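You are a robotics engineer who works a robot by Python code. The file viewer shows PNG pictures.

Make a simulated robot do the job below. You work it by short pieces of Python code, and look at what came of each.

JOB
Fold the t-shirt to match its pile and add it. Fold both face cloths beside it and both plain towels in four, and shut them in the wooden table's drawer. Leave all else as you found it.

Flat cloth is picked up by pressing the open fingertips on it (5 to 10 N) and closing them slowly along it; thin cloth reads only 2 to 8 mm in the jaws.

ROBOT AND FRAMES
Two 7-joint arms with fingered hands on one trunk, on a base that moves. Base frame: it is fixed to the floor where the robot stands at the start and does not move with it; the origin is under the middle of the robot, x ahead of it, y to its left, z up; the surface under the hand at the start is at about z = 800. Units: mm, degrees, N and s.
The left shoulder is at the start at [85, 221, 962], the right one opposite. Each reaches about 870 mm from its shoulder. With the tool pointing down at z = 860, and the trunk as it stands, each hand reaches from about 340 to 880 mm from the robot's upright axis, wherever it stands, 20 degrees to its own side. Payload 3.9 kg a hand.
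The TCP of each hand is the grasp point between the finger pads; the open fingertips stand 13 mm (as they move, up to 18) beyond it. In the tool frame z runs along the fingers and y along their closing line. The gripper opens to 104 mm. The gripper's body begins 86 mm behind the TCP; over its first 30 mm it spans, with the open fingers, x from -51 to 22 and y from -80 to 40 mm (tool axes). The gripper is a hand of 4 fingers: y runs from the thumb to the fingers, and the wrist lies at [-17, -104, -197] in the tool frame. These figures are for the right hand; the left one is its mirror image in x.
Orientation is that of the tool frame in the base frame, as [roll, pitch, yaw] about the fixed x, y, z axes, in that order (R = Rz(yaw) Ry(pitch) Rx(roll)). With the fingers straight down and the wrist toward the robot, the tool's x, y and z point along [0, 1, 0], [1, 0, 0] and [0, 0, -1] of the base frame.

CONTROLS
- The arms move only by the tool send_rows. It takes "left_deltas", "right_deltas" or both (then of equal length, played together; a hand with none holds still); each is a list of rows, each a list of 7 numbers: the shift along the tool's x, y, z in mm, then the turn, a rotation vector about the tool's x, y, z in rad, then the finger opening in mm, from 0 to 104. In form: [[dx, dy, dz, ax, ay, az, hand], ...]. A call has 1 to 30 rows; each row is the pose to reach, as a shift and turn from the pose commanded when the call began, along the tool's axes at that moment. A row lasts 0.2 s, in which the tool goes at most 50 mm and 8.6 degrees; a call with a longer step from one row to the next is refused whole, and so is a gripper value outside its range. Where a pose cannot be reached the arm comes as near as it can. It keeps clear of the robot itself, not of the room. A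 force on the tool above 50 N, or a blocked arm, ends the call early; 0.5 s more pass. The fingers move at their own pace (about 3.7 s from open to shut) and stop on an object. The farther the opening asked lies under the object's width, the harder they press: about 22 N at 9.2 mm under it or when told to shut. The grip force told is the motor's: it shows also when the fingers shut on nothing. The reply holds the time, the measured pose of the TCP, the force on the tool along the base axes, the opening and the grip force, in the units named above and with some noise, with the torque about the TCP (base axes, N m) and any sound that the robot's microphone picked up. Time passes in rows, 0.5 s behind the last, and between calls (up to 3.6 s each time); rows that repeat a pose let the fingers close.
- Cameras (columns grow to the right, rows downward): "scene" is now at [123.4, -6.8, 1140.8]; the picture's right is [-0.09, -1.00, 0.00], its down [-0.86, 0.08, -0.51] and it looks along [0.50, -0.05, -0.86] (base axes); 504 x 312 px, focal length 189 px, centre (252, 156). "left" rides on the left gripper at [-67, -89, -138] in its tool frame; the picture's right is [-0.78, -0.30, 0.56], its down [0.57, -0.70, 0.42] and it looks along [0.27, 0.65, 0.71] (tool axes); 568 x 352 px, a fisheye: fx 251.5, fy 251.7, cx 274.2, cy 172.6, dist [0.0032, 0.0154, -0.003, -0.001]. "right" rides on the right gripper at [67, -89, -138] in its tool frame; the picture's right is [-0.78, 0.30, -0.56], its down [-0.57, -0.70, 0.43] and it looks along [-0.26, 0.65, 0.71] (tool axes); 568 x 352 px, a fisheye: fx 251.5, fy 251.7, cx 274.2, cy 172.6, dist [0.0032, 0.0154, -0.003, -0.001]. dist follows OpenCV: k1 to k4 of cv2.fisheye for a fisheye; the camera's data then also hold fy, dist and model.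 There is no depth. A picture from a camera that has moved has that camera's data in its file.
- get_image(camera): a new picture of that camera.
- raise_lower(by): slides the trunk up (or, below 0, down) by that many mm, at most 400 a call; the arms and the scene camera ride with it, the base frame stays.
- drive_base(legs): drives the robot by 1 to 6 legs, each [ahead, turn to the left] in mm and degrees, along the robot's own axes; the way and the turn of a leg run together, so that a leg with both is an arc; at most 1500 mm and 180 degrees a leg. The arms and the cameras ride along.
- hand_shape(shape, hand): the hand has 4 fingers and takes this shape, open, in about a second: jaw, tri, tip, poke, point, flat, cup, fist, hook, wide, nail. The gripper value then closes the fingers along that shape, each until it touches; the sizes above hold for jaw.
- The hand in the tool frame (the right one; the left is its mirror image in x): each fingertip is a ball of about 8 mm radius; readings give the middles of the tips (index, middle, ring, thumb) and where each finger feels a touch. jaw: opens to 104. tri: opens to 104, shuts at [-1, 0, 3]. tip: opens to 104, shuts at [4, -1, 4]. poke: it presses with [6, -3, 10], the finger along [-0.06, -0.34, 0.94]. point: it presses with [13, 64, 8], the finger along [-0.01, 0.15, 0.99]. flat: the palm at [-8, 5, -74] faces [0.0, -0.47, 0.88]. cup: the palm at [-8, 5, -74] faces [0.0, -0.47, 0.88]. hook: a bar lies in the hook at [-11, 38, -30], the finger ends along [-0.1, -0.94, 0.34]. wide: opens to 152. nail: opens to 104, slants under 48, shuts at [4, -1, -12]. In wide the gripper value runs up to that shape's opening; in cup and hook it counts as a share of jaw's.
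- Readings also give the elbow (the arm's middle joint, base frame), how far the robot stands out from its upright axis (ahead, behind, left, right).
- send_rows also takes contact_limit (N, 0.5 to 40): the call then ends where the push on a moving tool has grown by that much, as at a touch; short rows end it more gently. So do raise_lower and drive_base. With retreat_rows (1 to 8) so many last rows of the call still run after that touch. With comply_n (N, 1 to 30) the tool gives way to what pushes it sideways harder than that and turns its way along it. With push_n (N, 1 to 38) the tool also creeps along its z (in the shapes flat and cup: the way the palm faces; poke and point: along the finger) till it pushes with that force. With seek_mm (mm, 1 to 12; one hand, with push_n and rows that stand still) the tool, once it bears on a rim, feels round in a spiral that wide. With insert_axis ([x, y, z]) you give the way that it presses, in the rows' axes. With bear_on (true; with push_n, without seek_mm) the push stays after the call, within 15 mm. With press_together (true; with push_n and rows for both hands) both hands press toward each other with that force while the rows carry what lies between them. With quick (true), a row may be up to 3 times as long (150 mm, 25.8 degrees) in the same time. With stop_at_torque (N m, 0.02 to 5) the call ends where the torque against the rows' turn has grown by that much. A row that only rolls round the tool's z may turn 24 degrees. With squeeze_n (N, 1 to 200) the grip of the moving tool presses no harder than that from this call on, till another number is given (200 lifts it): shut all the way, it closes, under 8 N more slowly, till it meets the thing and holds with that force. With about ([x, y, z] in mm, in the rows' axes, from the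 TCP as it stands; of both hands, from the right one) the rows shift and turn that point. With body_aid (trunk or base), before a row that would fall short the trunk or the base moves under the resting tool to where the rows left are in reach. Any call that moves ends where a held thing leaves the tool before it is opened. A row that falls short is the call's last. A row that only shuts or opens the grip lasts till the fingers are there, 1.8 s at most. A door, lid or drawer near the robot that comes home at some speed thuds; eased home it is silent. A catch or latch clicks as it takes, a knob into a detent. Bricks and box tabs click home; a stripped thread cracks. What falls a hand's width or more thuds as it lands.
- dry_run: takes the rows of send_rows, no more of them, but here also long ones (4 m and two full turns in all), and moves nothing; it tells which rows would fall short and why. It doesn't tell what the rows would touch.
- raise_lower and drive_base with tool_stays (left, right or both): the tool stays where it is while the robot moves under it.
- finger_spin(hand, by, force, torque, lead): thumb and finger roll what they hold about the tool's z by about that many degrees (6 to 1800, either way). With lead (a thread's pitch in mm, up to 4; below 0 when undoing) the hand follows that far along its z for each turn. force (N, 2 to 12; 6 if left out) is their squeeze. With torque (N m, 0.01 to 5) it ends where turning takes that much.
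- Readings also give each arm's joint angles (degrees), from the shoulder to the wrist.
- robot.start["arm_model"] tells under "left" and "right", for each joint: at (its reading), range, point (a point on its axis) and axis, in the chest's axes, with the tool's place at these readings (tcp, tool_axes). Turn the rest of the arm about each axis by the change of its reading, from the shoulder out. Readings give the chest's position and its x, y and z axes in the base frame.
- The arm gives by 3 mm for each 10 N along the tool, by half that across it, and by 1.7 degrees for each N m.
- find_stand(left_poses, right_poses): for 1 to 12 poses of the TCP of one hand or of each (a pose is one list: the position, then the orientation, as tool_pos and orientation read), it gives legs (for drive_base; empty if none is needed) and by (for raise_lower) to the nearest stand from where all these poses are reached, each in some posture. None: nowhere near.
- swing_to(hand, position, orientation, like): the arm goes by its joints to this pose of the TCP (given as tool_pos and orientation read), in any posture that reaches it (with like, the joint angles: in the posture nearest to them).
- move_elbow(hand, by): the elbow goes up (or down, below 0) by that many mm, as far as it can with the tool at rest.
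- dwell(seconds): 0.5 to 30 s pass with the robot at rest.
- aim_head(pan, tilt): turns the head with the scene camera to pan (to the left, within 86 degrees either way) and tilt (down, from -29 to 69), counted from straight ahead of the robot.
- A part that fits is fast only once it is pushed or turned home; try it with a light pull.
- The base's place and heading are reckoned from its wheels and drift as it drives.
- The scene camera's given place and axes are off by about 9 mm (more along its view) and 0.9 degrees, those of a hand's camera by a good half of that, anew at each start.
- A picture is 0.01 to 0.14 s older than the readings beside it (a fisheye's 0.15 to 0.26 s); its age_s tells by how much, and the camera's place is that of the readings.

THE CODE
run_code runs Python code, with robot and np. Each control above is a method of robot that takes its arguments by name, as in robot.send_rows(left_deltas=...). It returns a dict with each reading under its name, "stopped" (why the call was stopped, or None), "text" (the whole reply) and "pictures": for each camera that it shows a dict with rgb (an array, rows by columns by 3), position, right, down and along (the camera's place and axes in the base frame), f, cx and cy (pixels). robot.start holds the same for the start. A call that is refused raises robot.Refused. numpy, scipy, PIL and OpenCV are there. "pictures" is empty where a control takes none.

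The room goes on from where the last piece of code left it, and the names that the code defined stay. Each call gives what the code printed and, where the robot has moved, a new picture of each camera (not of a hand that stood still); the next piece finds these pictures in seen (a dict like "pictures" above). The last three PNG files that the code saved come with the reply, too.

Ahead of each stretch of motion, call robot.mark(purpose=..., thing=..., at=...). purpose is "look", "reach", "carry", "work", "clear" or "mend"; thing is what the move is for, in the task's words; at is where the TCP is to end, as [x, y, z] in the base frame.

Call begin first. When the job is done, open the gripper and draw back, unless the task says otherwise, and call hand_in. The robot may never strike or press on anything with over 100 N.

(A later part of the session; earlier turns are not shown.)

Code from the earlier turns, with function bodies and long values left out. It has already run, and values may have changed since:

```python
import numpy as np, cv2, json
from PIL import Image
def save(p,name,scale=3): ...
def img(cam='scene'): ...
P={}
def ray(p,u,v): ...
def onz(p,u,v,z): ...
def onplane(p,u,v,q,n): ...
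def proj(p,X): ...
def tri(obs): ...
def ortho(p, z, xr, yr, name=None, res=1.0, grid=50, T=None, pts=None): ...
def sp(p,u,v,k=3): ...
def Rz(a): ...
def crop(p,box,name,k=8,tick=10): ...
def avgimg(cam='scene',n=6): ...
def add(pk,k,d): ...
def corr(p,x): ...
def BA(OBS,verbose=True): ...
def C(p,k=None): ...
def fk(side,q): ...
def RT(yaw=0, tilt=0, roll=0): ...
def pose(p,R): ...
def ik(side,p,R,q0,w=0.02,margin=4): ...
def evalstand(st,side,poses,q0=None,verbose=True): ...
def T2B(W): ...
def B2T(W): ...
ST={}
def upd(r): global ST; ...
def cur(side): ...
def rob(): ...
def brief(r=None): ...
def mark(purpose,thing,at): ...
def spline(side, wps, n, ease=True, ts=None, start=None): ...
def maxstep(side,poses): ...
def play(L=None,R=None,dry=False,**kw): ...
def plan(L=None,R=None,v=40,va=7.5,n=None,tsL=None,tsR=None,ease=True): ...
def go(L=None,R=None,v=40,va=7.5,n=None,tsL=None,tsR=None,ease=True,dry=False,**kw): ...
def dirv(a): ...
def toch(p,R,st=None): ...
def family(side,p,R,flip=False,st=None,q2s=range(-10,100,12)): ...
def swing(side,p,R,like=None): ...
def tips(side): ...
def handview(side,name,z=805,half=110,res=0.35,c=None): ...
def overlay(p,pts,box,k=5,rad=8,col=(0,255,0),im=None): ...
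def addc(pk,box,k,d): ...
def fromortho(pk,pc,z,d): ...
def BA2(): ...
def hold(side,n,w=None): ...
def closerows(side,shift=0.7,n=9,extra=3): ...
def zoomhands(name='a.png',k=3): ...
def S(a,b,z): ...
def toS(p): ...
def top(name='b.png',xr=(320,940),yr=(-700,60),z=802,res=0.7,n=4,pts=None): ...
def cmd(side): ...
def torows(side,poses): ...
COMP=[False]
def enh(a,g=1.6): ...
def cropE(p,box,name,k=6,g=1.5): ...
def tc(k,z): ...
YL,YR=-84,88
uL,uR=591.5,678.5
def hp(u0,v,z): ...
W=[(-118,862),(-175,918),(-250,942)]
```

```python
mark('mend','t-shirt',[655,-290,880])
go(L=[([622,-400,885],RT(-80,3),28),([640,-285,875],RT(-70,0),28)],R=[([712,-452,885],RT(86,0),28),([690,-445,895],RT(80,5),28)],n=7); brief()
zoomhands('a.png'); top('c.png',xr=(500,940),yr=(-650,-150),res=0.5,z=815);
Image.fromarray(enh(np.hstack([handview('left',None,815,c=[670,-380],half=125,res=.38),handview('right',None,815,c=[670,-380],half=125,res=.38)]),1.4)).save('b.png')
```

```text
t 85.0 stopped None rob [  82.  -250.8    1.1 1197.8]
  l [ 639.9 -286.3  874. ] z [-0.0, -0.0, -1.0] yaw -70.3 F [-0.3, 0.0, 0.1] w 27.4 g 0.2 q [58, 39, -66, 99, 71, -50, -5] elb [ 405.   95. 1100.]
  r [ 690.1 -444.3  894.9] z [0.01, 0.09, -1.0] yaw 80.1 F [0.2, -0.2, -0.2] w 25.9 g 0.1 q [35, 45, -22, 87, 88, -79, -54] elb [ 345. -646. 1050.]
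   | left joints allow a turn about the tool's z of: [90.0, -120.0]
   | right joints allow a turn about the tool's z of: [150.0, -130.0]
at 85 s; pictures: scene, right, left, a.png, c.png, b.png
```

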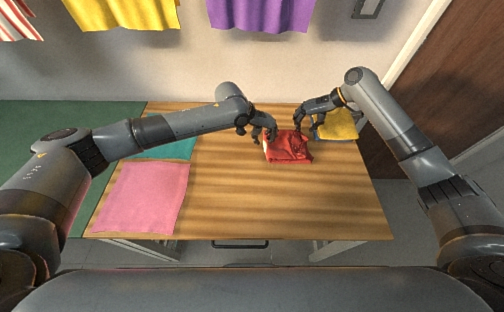

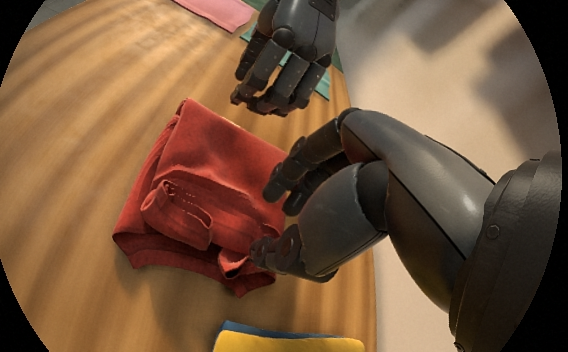

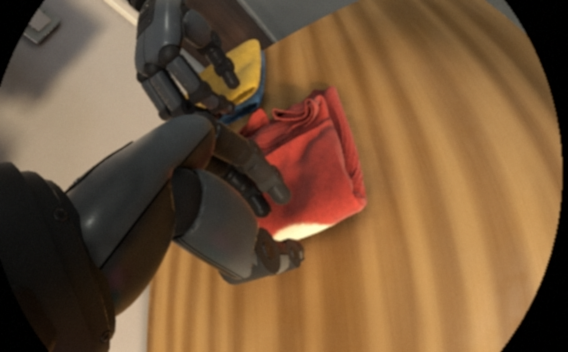

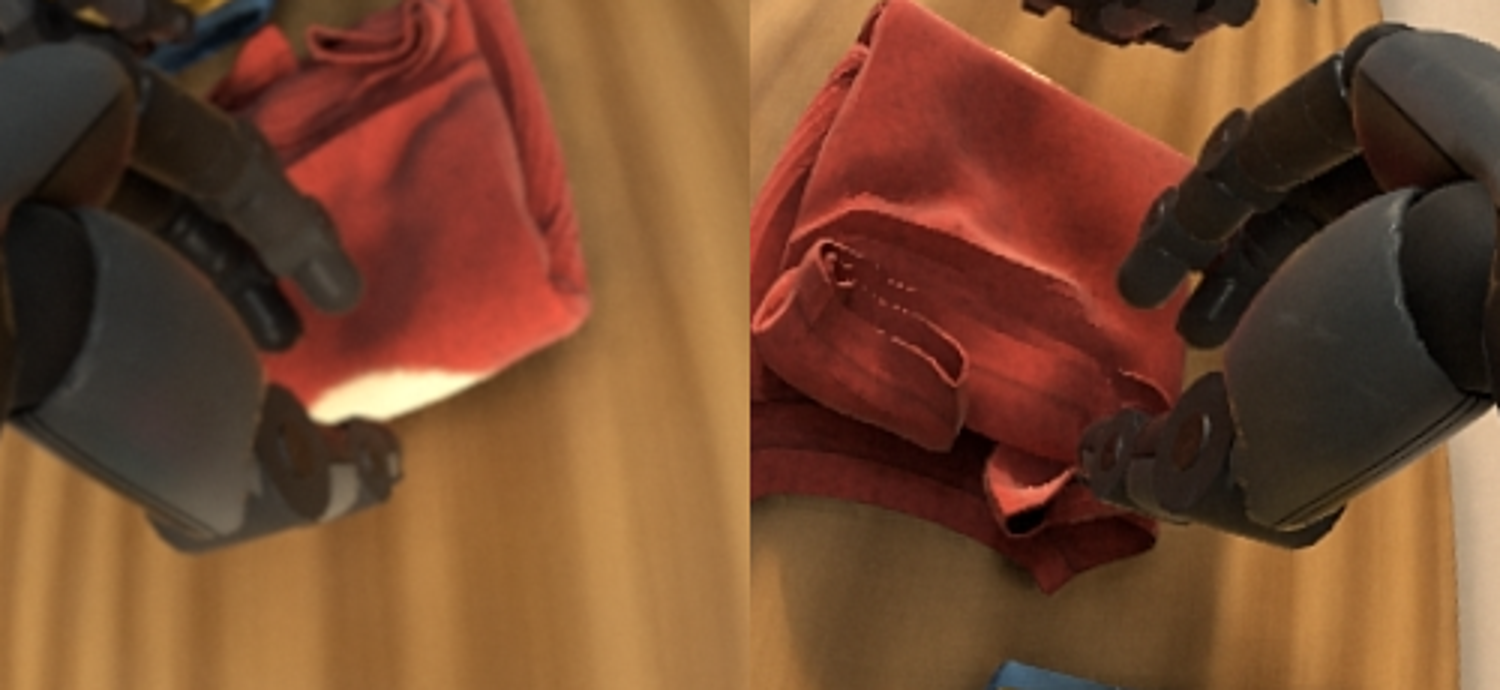

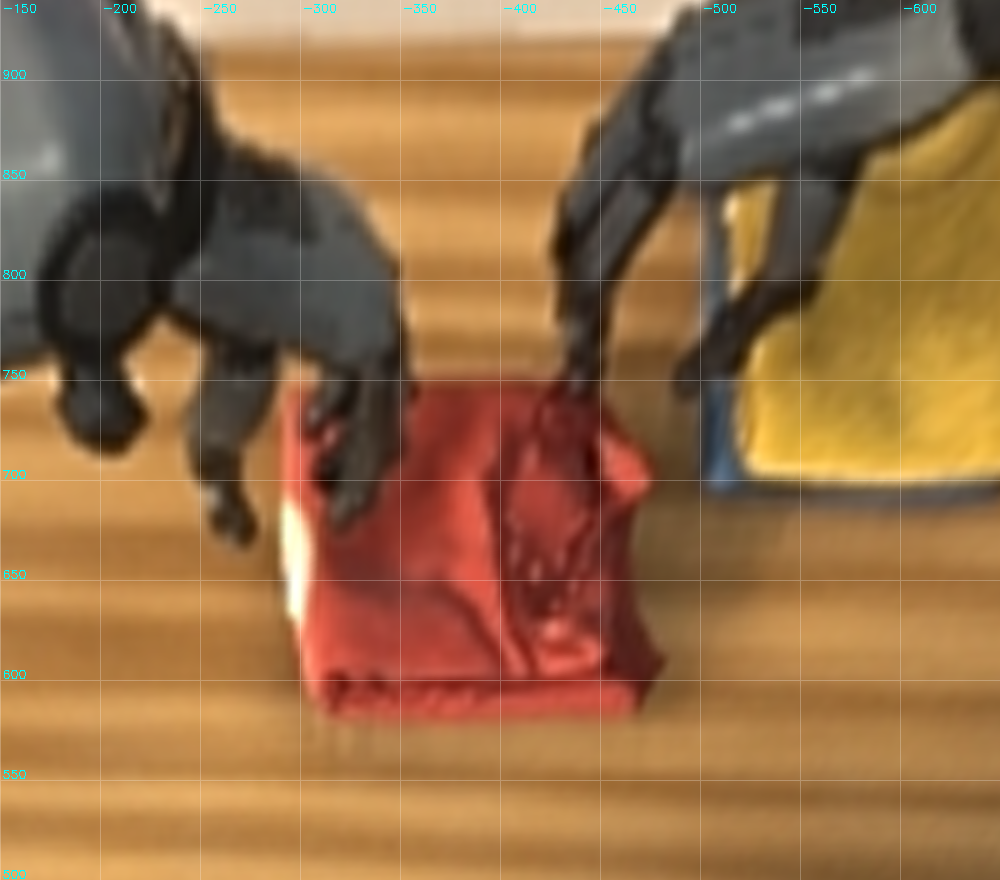

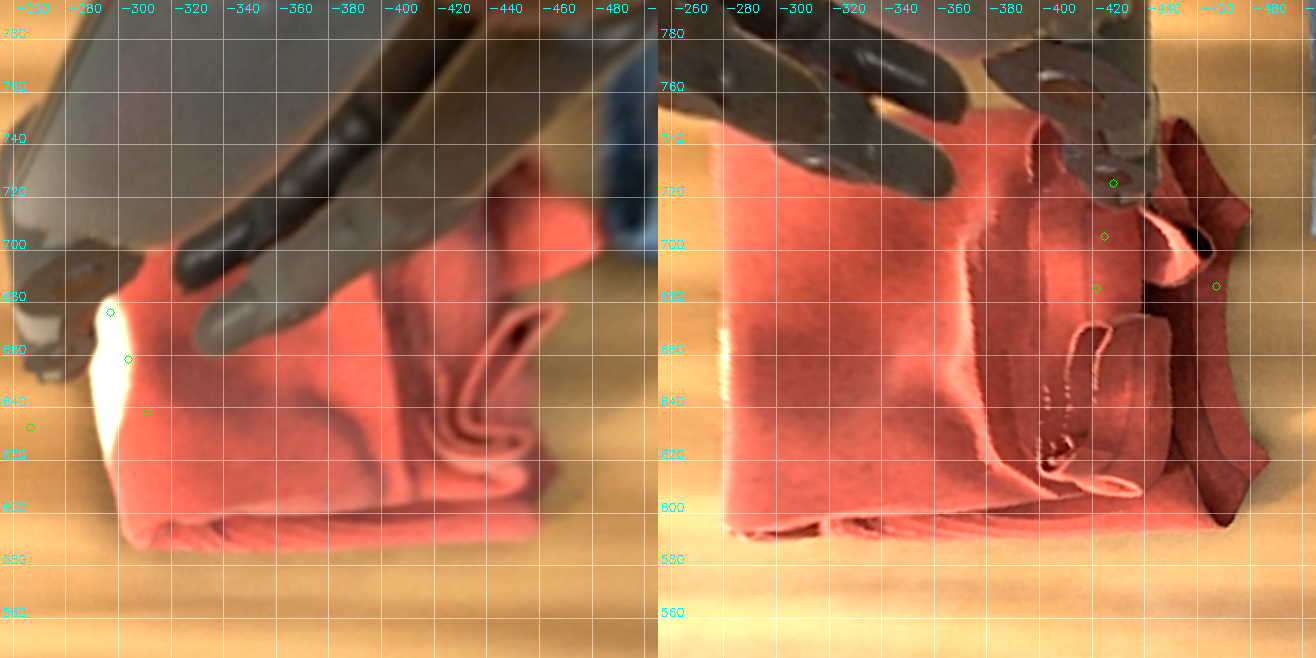

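```python
mark('mend','t-shirt',[657,-415,832])
l,r=plan(L=[([655,-306,855],RT(-80,12),8),([660,-312,832],RT(-84,14),6)],R=[([662,-420,868],RT(85,-3),44),([657,-414,838],RT(87,-5),48)],n=7)
play(l,r,dry=True); play(l,r)
play(L=hold('left',6),push_n=8,bear_on=True); brief()
play(R=hold('right',5),push_n=2.5); brief()
zoomhands('a.png'); print(tips('right'))
```

```text
every row is in reach
left fingertips at the last pose, as now bent (base frame): [[729.0, -84.0, 833.0], [747.0, -75.0, 833.0], [765.0, -66.0, 836.0], [718.0, -42.0, 824.0]]
right fingertips at the last pose, as now bent (base frame): [[746.0, -140.0, 832.0], [765.0, -134.0, 832.0], [784.0, -128.0, 836.0], [768.0, -180.0, 837.0]]
t 88.6 stopped None rob [  82.  -250.8    1.1 1197.8]
  l [ 661.8 -311.3  828.1] z [0.02, -0.25, -0.97] yaw -83.4 F [-1.3, 5.2, 3.9] w 2.6 g 0.5 q [52, 30, -59, 81, 94, -45, -45] elb [ 398.   65. 1060.]
  r [ 656.3 -416.3  835. ] z [-0.01, -0.1, -1.0] yaw 86.8 F [1.0, -5.5, -3.8] w 46.6 g 0.1 q [34, 43, -32, 91, 79, -78, -52] elb [ 342. -636. 1036.]
   | left_mean force: [-1.23, 4.21, 3.22]
   | left_still pressing with: 8
   | left_touch: [-, [8.3, 43.7, -24.0], -, -]
   | right_mean force: [0.98, -4.28, -3.16]
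   | right_touch: [-, [-12.3, 61.0, -39.8], -, -]
   | left joints allow a turn about the tool's z of: [50.0, -150.0]
t 90.2 stopped None rob [  82.  -250.8    1.1 1197.8]
  l [ 661.8 -312.4  821.2] z [0.03, -0.25, -0.97] yaw -83.7 F [-1.6, 5.4, 4.9] w 1.9 g 0.3 q [52, 30, -59, 80, 94, -45, -47] elb [ 397.   61. 1057.]
  r [ 656.5 -416.6  827.2] z [-0.0, -0.09, -1.0] yaw 86.7 F [2.0, -4.8, 0.1] w 47.4 g 0.1 q [33, 43, -32, 91, 79, -77, -53] elb [ 340. -634. 1033.]
   | left_mean force: [-0.59, 5.6, 2.46]
   | left_still pressing with: 8
   | left_touch: [-, [8.3, 42.6, -23.6], -, -]
   | right_mean force: [0.76, -5.46, -0.62]
   | right_touch: [-, [-13.0, 62.0, -39.6], -, -]
   | right joints allow a turn about the tool's z of: [160.0, -140.0]
[[ 648.7 -384.9  820.2]
 [ 668.6 -385.8  820. ]
 [ 690.  -387.3  824.5]
 [ 655.2 -448.5  826.6]]
at 90 s; pictures: scene, right, left, a.png
```

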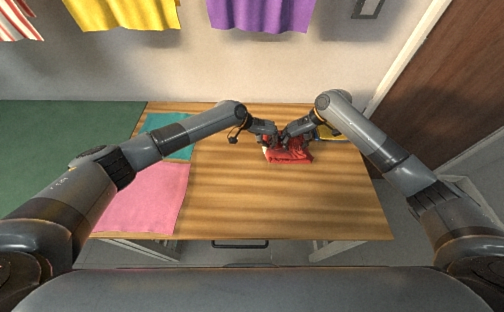

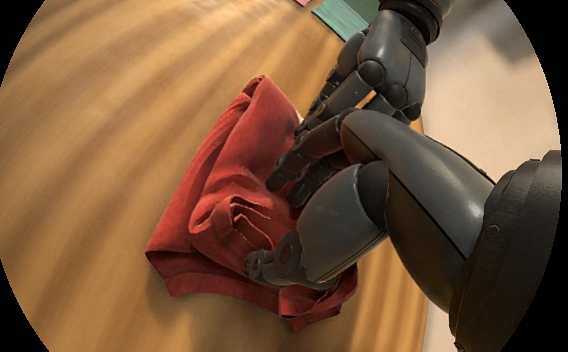

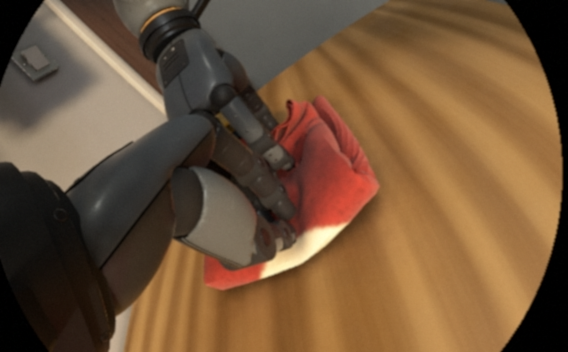

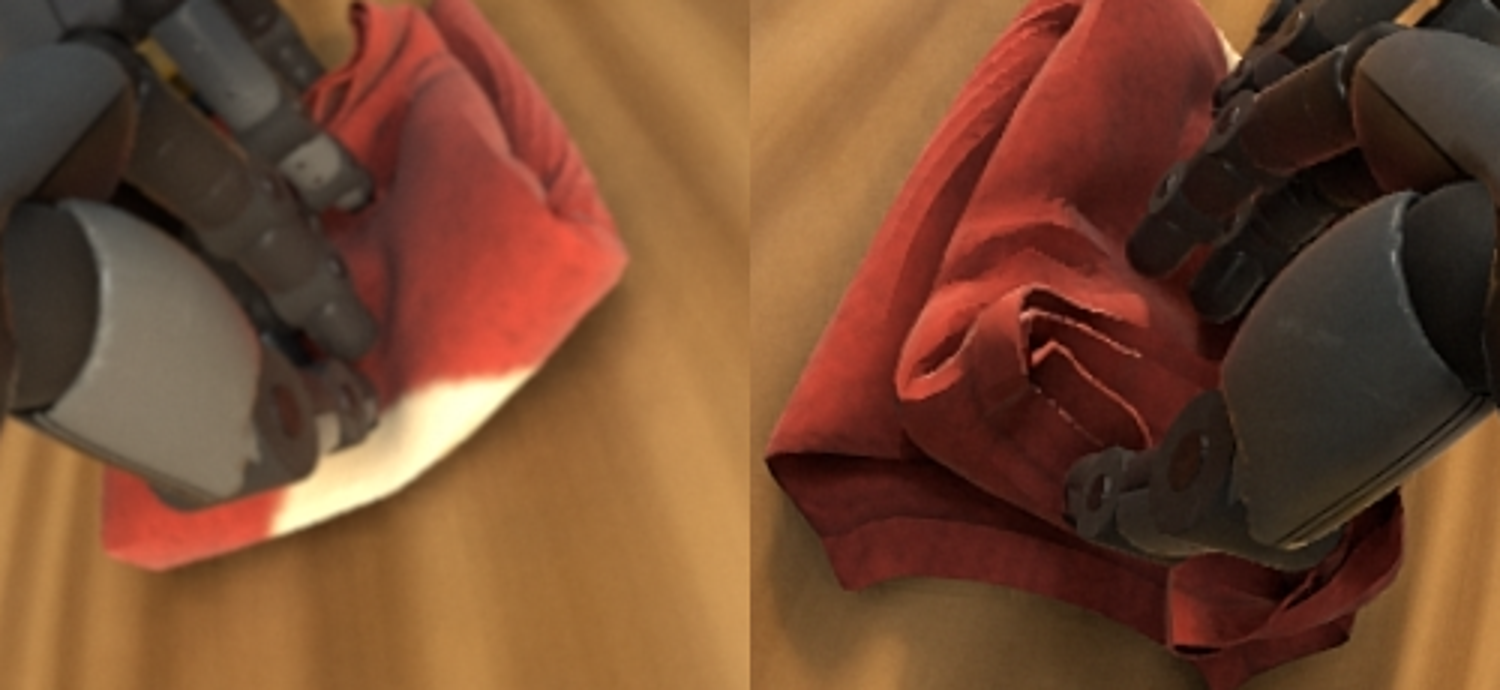

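```python
COMP[0]=False
mark('mend','t-shirt',[652,-512,862])
go(R=[([656,-440,830],RT(87,-10),48),([655,-475,830],RT(87,-12),48),([653,-504,829],RT(87,-12),48),([650,-514,862],RT(85,-8),48)],n=13); brief()
zoomhands('a.png'); top('c.png',xr=(500,940),yr=(-650,-150),res=0.5,z=815);
```

```text
t 94.0 stopped None rob [  82.  -250.8    1.1 1197.9]
  l [ 660.4 -317.3  815.6] z [0.03, -0.24, -0.97] yaw -84.0 F [-0.1, 0.4, 7.5] w 1.1 g 0.1 q [52, 28, -60, 79, 94, -45, -47] elb [ 398.   55. 1055.]
  r [ 650.8 -513.3  861.7] z [-0.01, -0.14, -0.99] yaw 85.6 F [-0.2, -0.3, -0.2] w 47.4 g 0.1 q [31, 52, -26, 92, 84, -83, -58] elb [ 320. -675. 1060.]
   | left_still pressing with: 8
   | right joints allow a turn about the tool's z of: [190.0, -130.0]
at 94 s; pictures: scene, right, left, a.png, c.png
```

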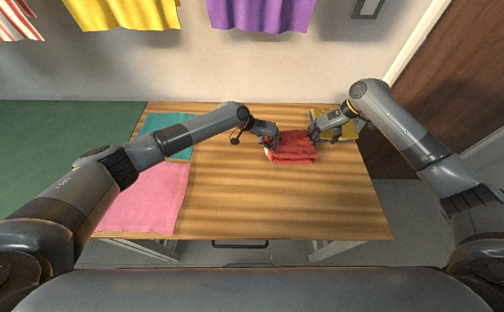

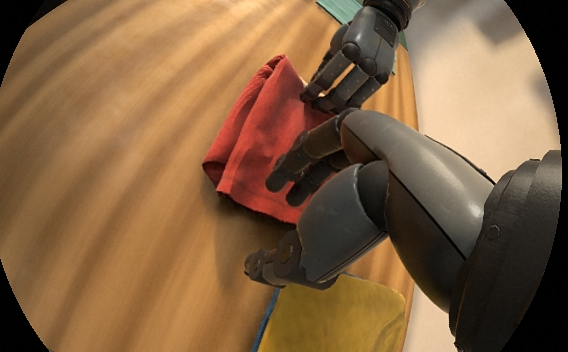

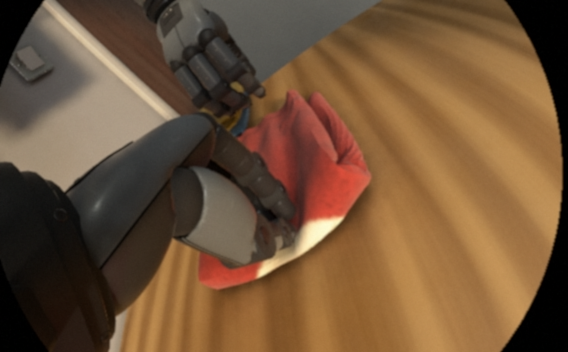

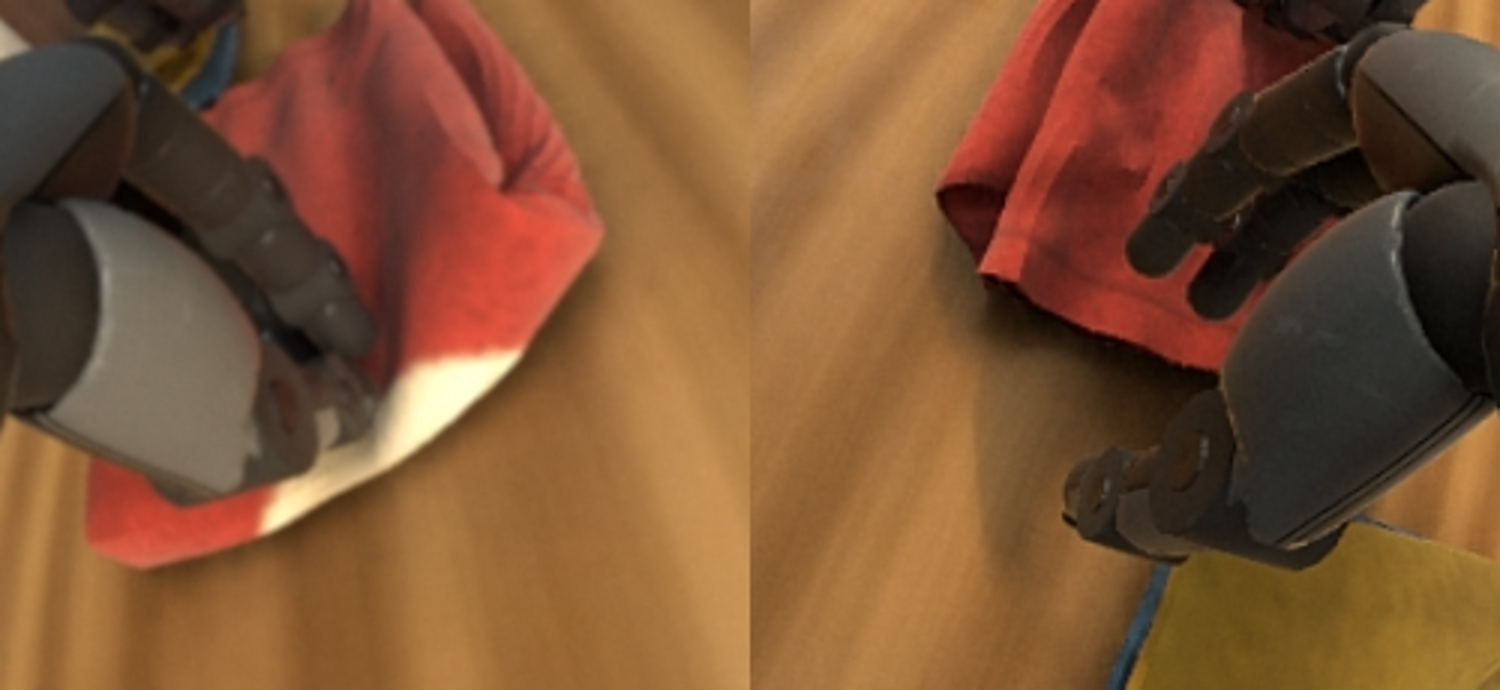

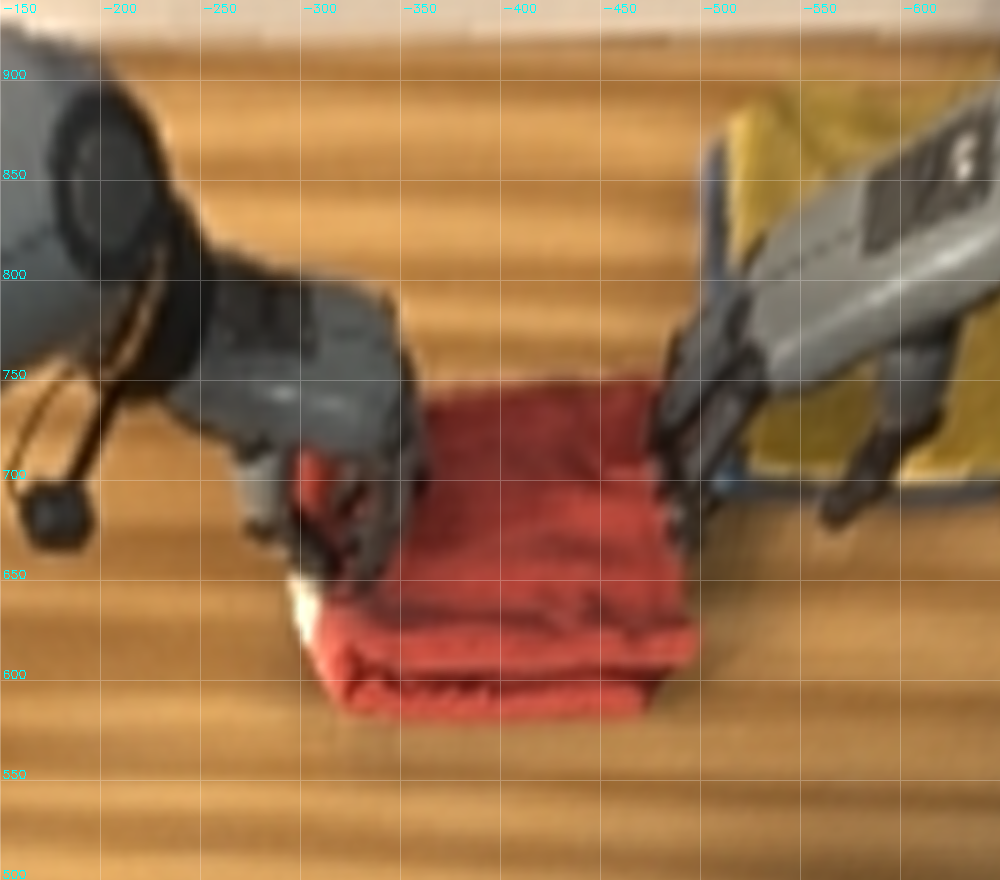

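```python
mark('reach','t-shirt',[668,-312,862])
l,r=plan(L=[([658,-305,850],RT(-82,10),8),([620,-170,890],RT(-55,4),24),([560,0,900],RT(-25,0),34)],R=[([655,-490,880],RT(88,-8),48),([664,-400,885],RT(90,-8),48),([670,-312,866],RT(92,-9),46)],n=12,tsL=[.15,.55,1],tsR=[.3,.65,1])
play(l,r); brief()
handview('right','a.png',812,c=[670,-380],half=140,res=.3)
top('c.png',xr=(500,940),yr=(-720,-150),res=0.5,z=812); P['s8']=avgimg()
ortho(C(P['s8']),836,(650,950),(-750,-450),'b.png',T=T2B,res=0.4);
```

```text
t 98.1 stopped None rob [  82.  -250.8    1.1 1197.4]
  l [558.9   0.1 897. ] z [-0.0, 0.0, -1.0] yaw -24.7 F [0.1, -0.2, -0.1] w 34.8 g 0.0 q [20, 91, -45, 134, 46, -39, 42] elb [ 202.  260. 1195.]
  r [ 671.1 -311.7  867. ] z [0.0, -0.16, -0.99] yaw 91.5 F [-0.3, -0.3, -0.3] w 45.9 g 0.0 q [46, 32, -40, 87, 74, -82, -45] elb [ 394. -573. 1047.]
   | left joints allow a turn about the tool's z of: [210.0, -120.0]
   | right joints allow a turn about the tool's z of: [160.0, -70.0]
at 98 s; pictures: scene, right, left, a.png, c.png, b.png
```

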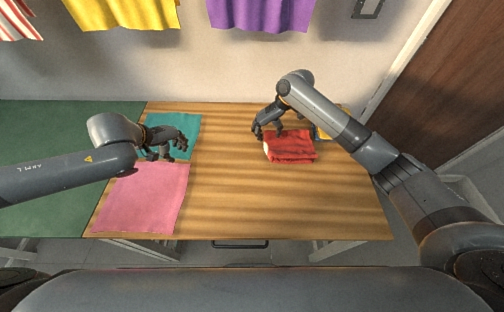

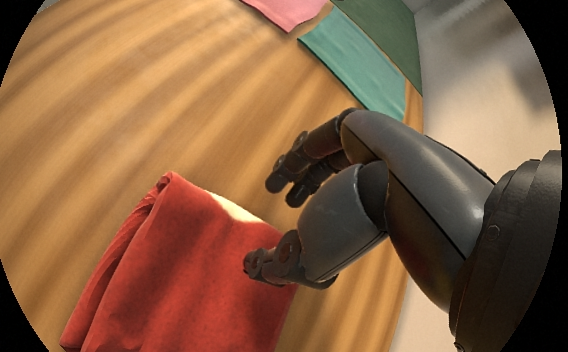

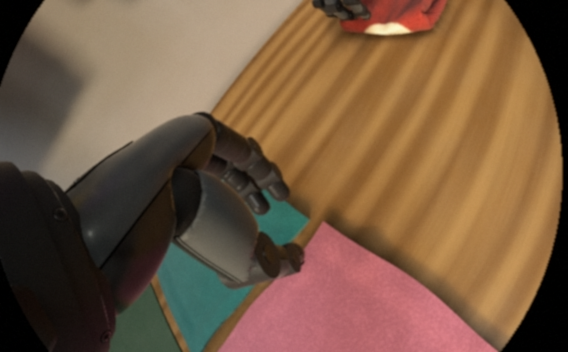

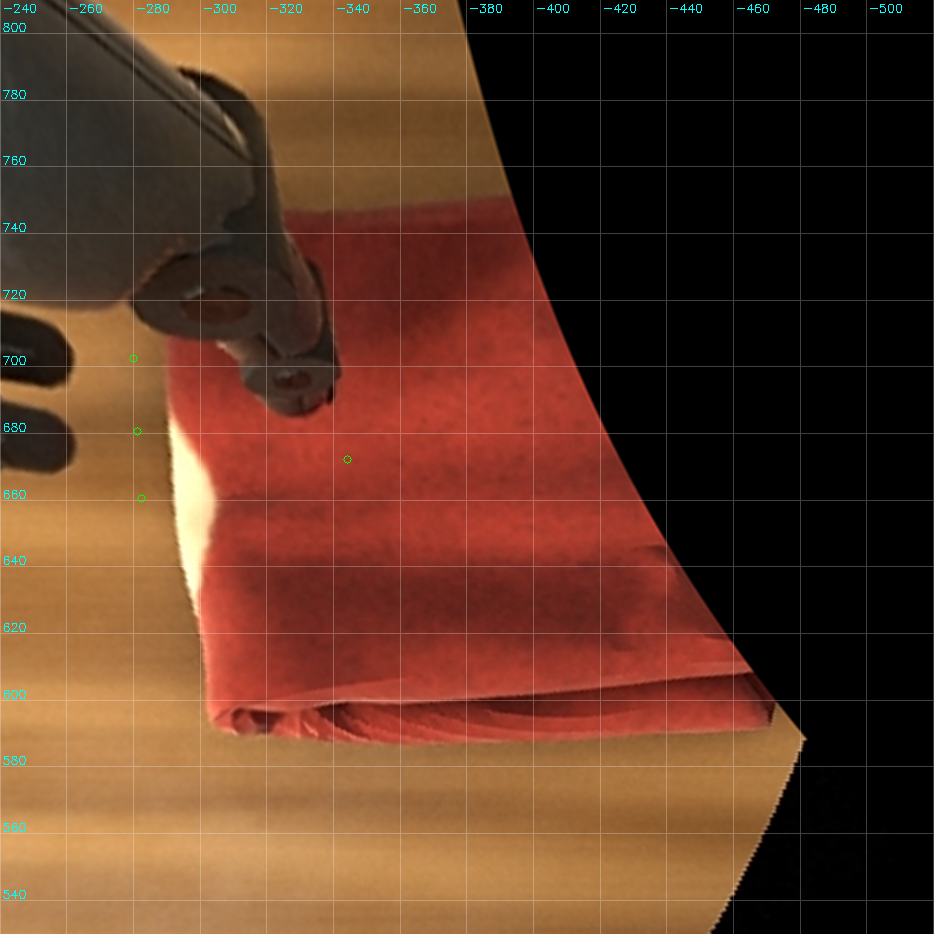

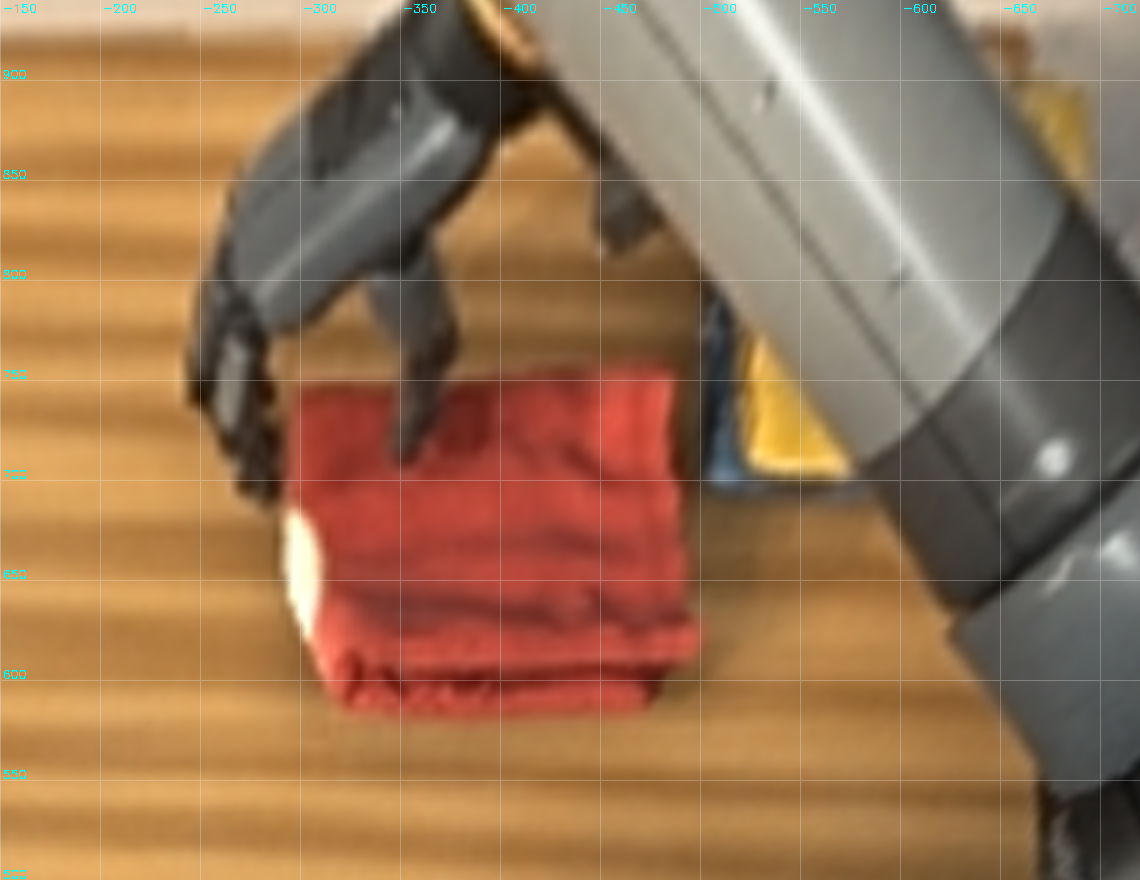

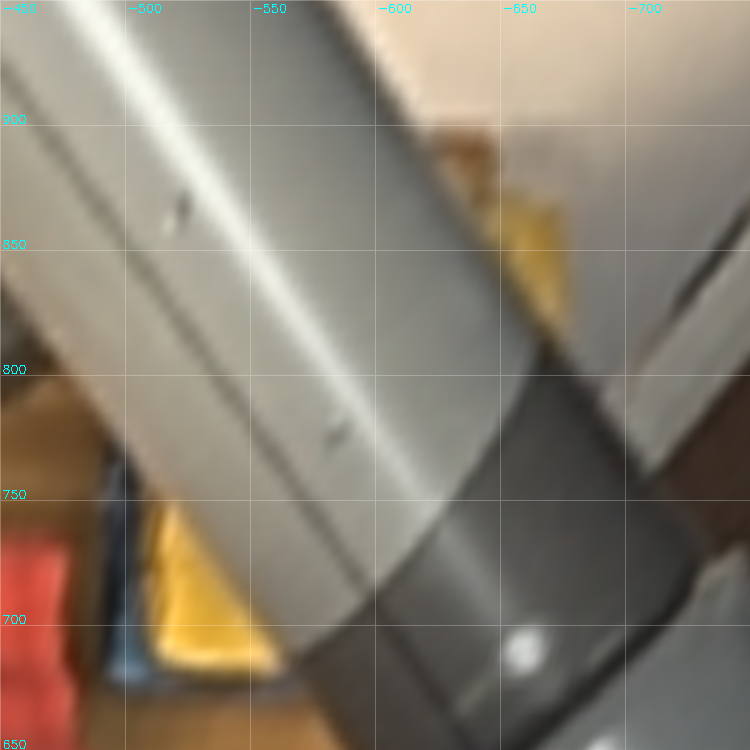

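```python
g=np.array([669,-310,0.])
mark('reach','t-shirt',g+[0,0,817])
go(R=[(g+[0,0,822],RT(93,-6),38)],n=5)
play(R=hold('right',4),push_n=8); brief(); print(tips('right'))
mark('work','t-shirt',g+[0,-20,816])
play(R=closerows('right',-1.15,9),push_n=8); brief(); print(ST['right_fingertips'])
zoomhands('a.png')
```

```text
t 100.5 stopped None rob [  82.  -250.8    1.1 1197.5]
  l [557.8   0.2 897.2] z [-0.0, 0.0, -1.0] yaw -24.7 F [0.1, -0.3, -0.1] w 34.8 g 0.0 q [20, 91, -45, 134, 46, -39, 42] elb [ 202.  260. 1195.]
  r [ 669.  -309.6  817.9] z [0.01, -0.1, -0.99] yaw 93.5 F [-1.3, -0.4, 7.6] w 38.9 g 0.1 q [43, 30, -41, 81, 74, -77, -52] elb [ 385. -567. 1031.]
   | left_mean force: [0.13, -0.24, -0.15]
   | right_mean force: [-0.6, -0.41, 4.01]
   | right_touch: [[12.9, 27.4, 12.6], -, -, -]
   | right joints allow a turn about the tool's z of: [180.0, -60.0]
[[ 658.8 -284.4  810.8]
 [ 678.9 -282.1  811.8]
 [ 698.3 -280.5  815.2]
 [ 669.7 -337.2  819.2]]
t 103.1 stopped None rob [  82.  -250.8    1.1 1197.4]
  l [557.8   0.4 896.7] z [-0.0, 0.0, -1.0] yaw -24.7 F [0.0, 0.2, 0.0] w 34.8 g 0.0 q [19, 91, -45, 134, 46, -39, 42] elb [ 202.  260. 1195.]
  r [ 670.4 -328.4  817.9] z [0.01, -0.1, -0.99] yaw 93.5 F [-1.0, 2.0, 7.6] w 9.2 g 21.5 q [42, 32, -40, 82, 75, -77, -54] elb [ 381. -577. 1032.]
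   | left_mean force: [0.08, 0.16, 0.06]
   | right_mean force: [-1.12, 1.93, 7.77]
   | right joints allow a turn about the tool's z of: [180.0, -60.0]
[[8.0, 10.7, 3.4], [-10.6, 12.0, 2.8], [-30.2, 8.0, 1.3], [1.2, -3.7, -0.1]]
at 103 s; pictures: scene, right, a.png
```

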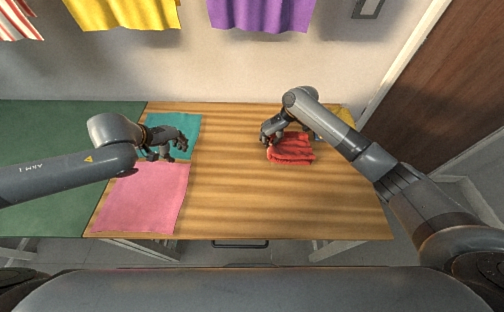

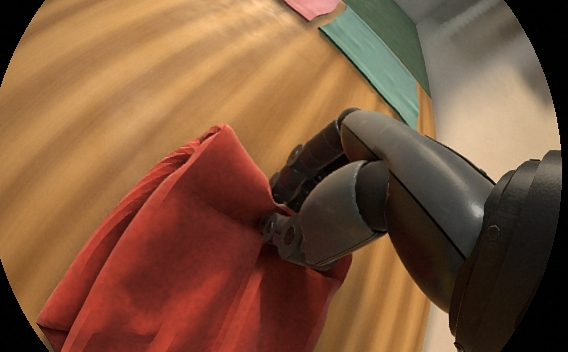

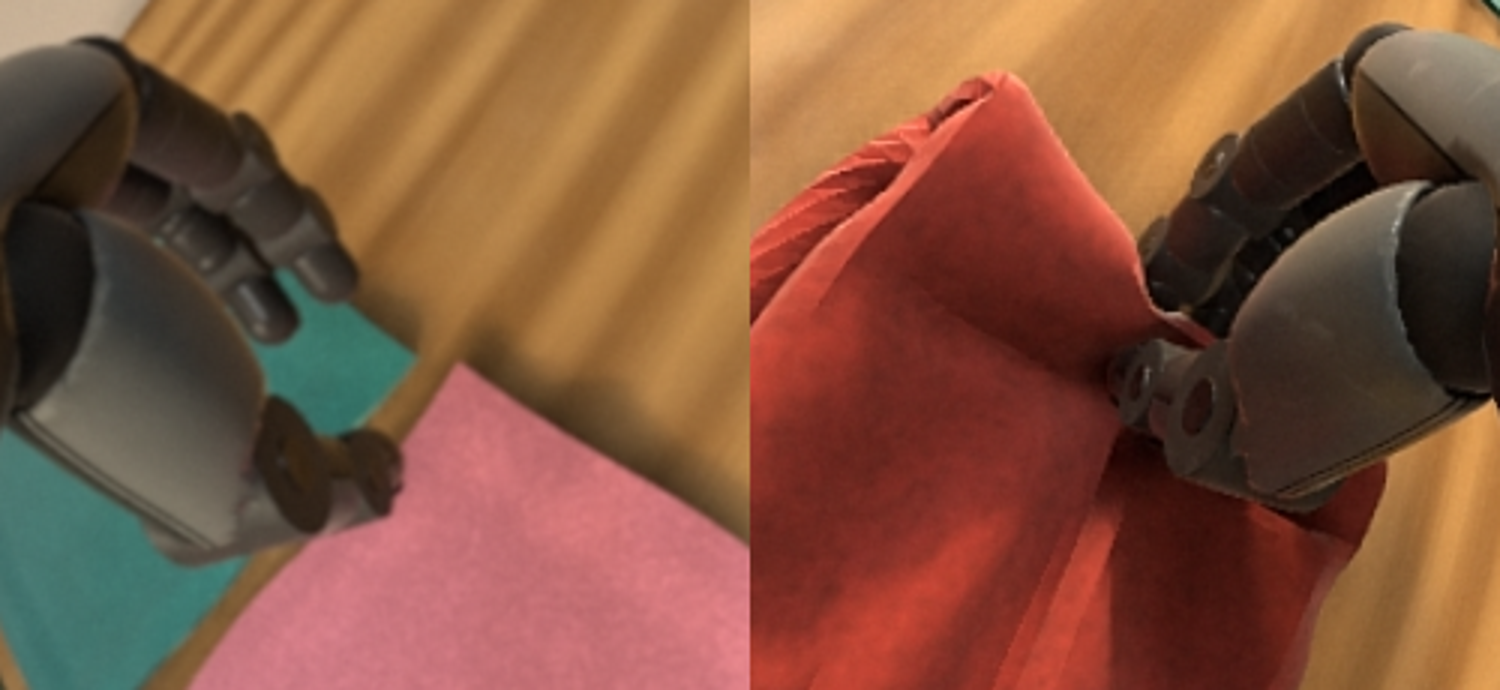

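```python
COMP[0]=True
l,r=plan(R=[([668,-338,860],RT(93,-14),0),([662,-385,935],RT(92,-10),0),([655,-430,995],RT(85,-2),0),([660,-490,1035],RT(55,4),0),([720,-560,1045],RT(22,8),0)],v=26,va=5.5)
print(len(r)); play(None,r,dry=True)
mark('carry','t-shirt',[720,-560,1045])
play(None,r); brief()
save(avgimg(),'a.png',3)
```

```text
28
every row is in reach
right fingertips at the last pose, as now bent (base frame): [[874.0, -260.0, 1043.0], [887.0, -274.0, 1043.0], [897.0, -291.0, 1045.0], [867.0, -276.0, 1044.0]]
t 109.1 stopped None rob [  82.  -250.8    1.1 1197.4]
  l [558.9  -0.2 897.1] z [-0.0, 0.0, -1.0] yaw -24.7 F [0.0, 0.5, -0.2] w 34.8 g 0.0 q [20, 91, -45, 134, 46, -39, 42] elb [ 202.  260. 1195.]
  r [ 719.4 -562.  1044.3] z [0.13, 0.05, -0.99] yaw 21.6 F [-0.2, -0.3, -0.7] w 4.4 g 22.1 q [26, 58, -6, 108, 62, -72, 8] elb [ 293. -702. 1076.]
   | right joints allow a turn about the tool's z of: [160.0, -170.0]
at 110 s; pictures: scene, right, a.png
```

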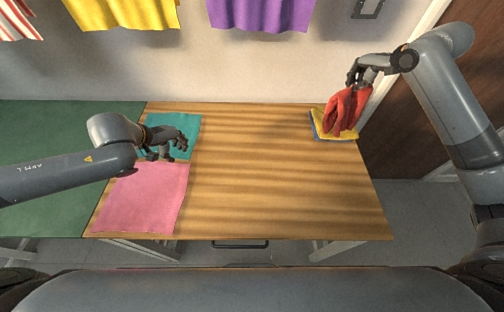

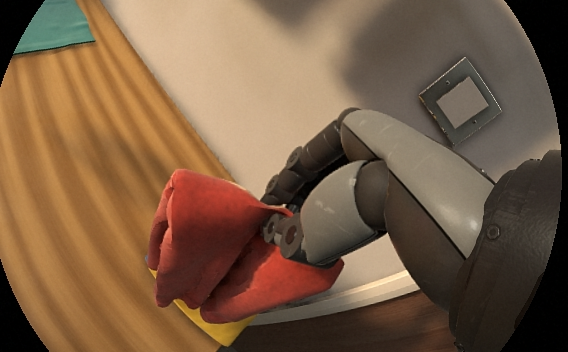

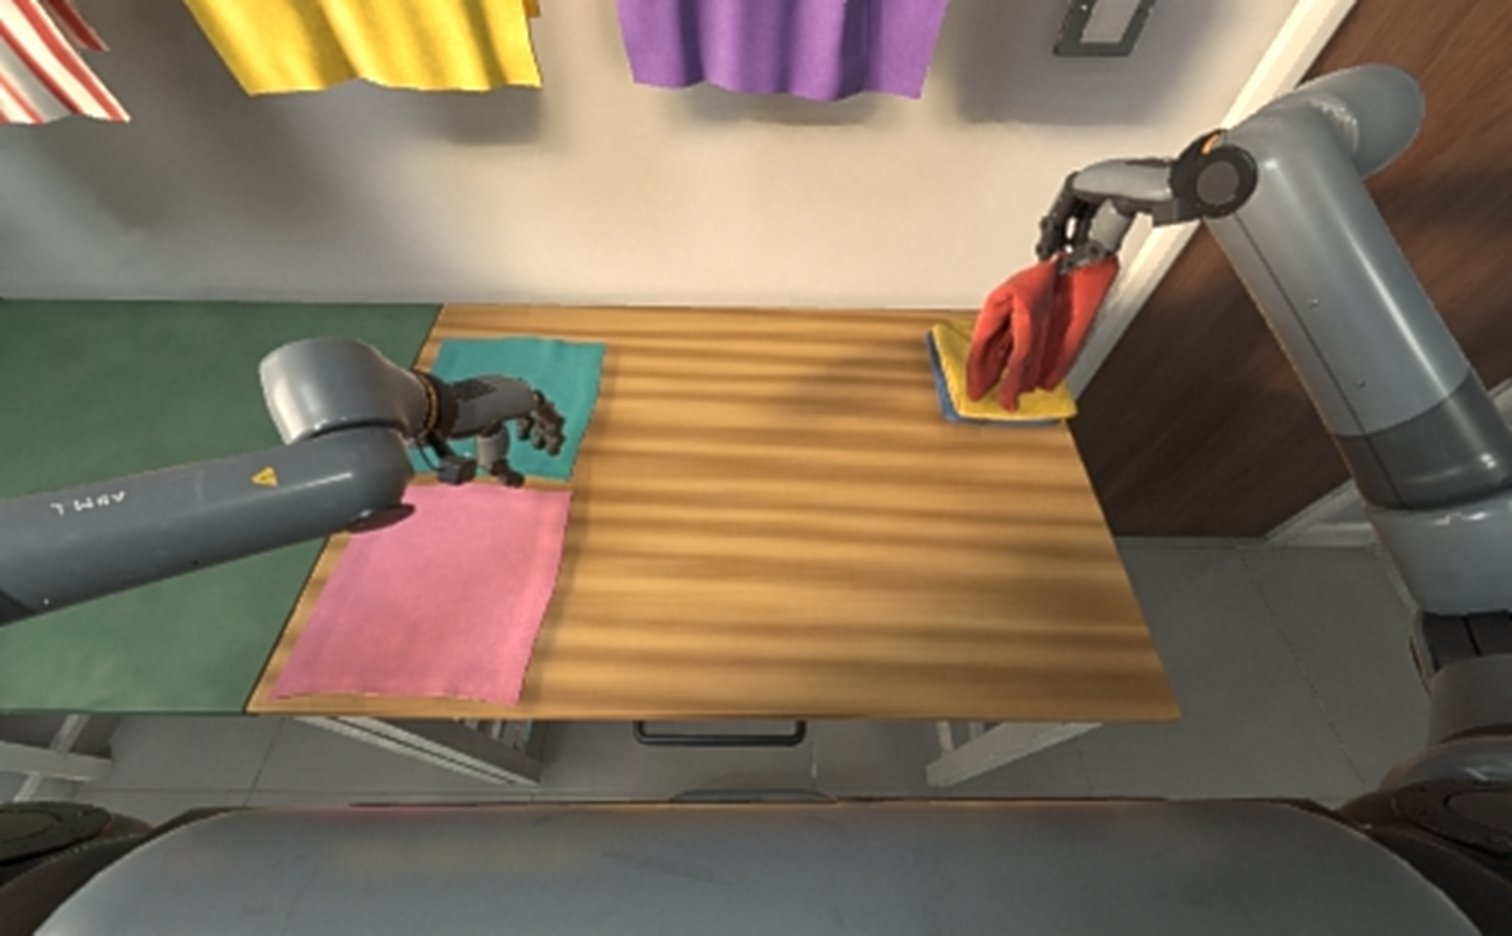

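```python
ps=avgimg(); pr_=avgimg('right',3)
cropE(ps,(300,60,400,150),'a.png',11,1.3); cropE(pr_,(120,140,380,352),'b.png',5,1.3)
```

```text
at 110 s; pictures: a.png, b.png
```

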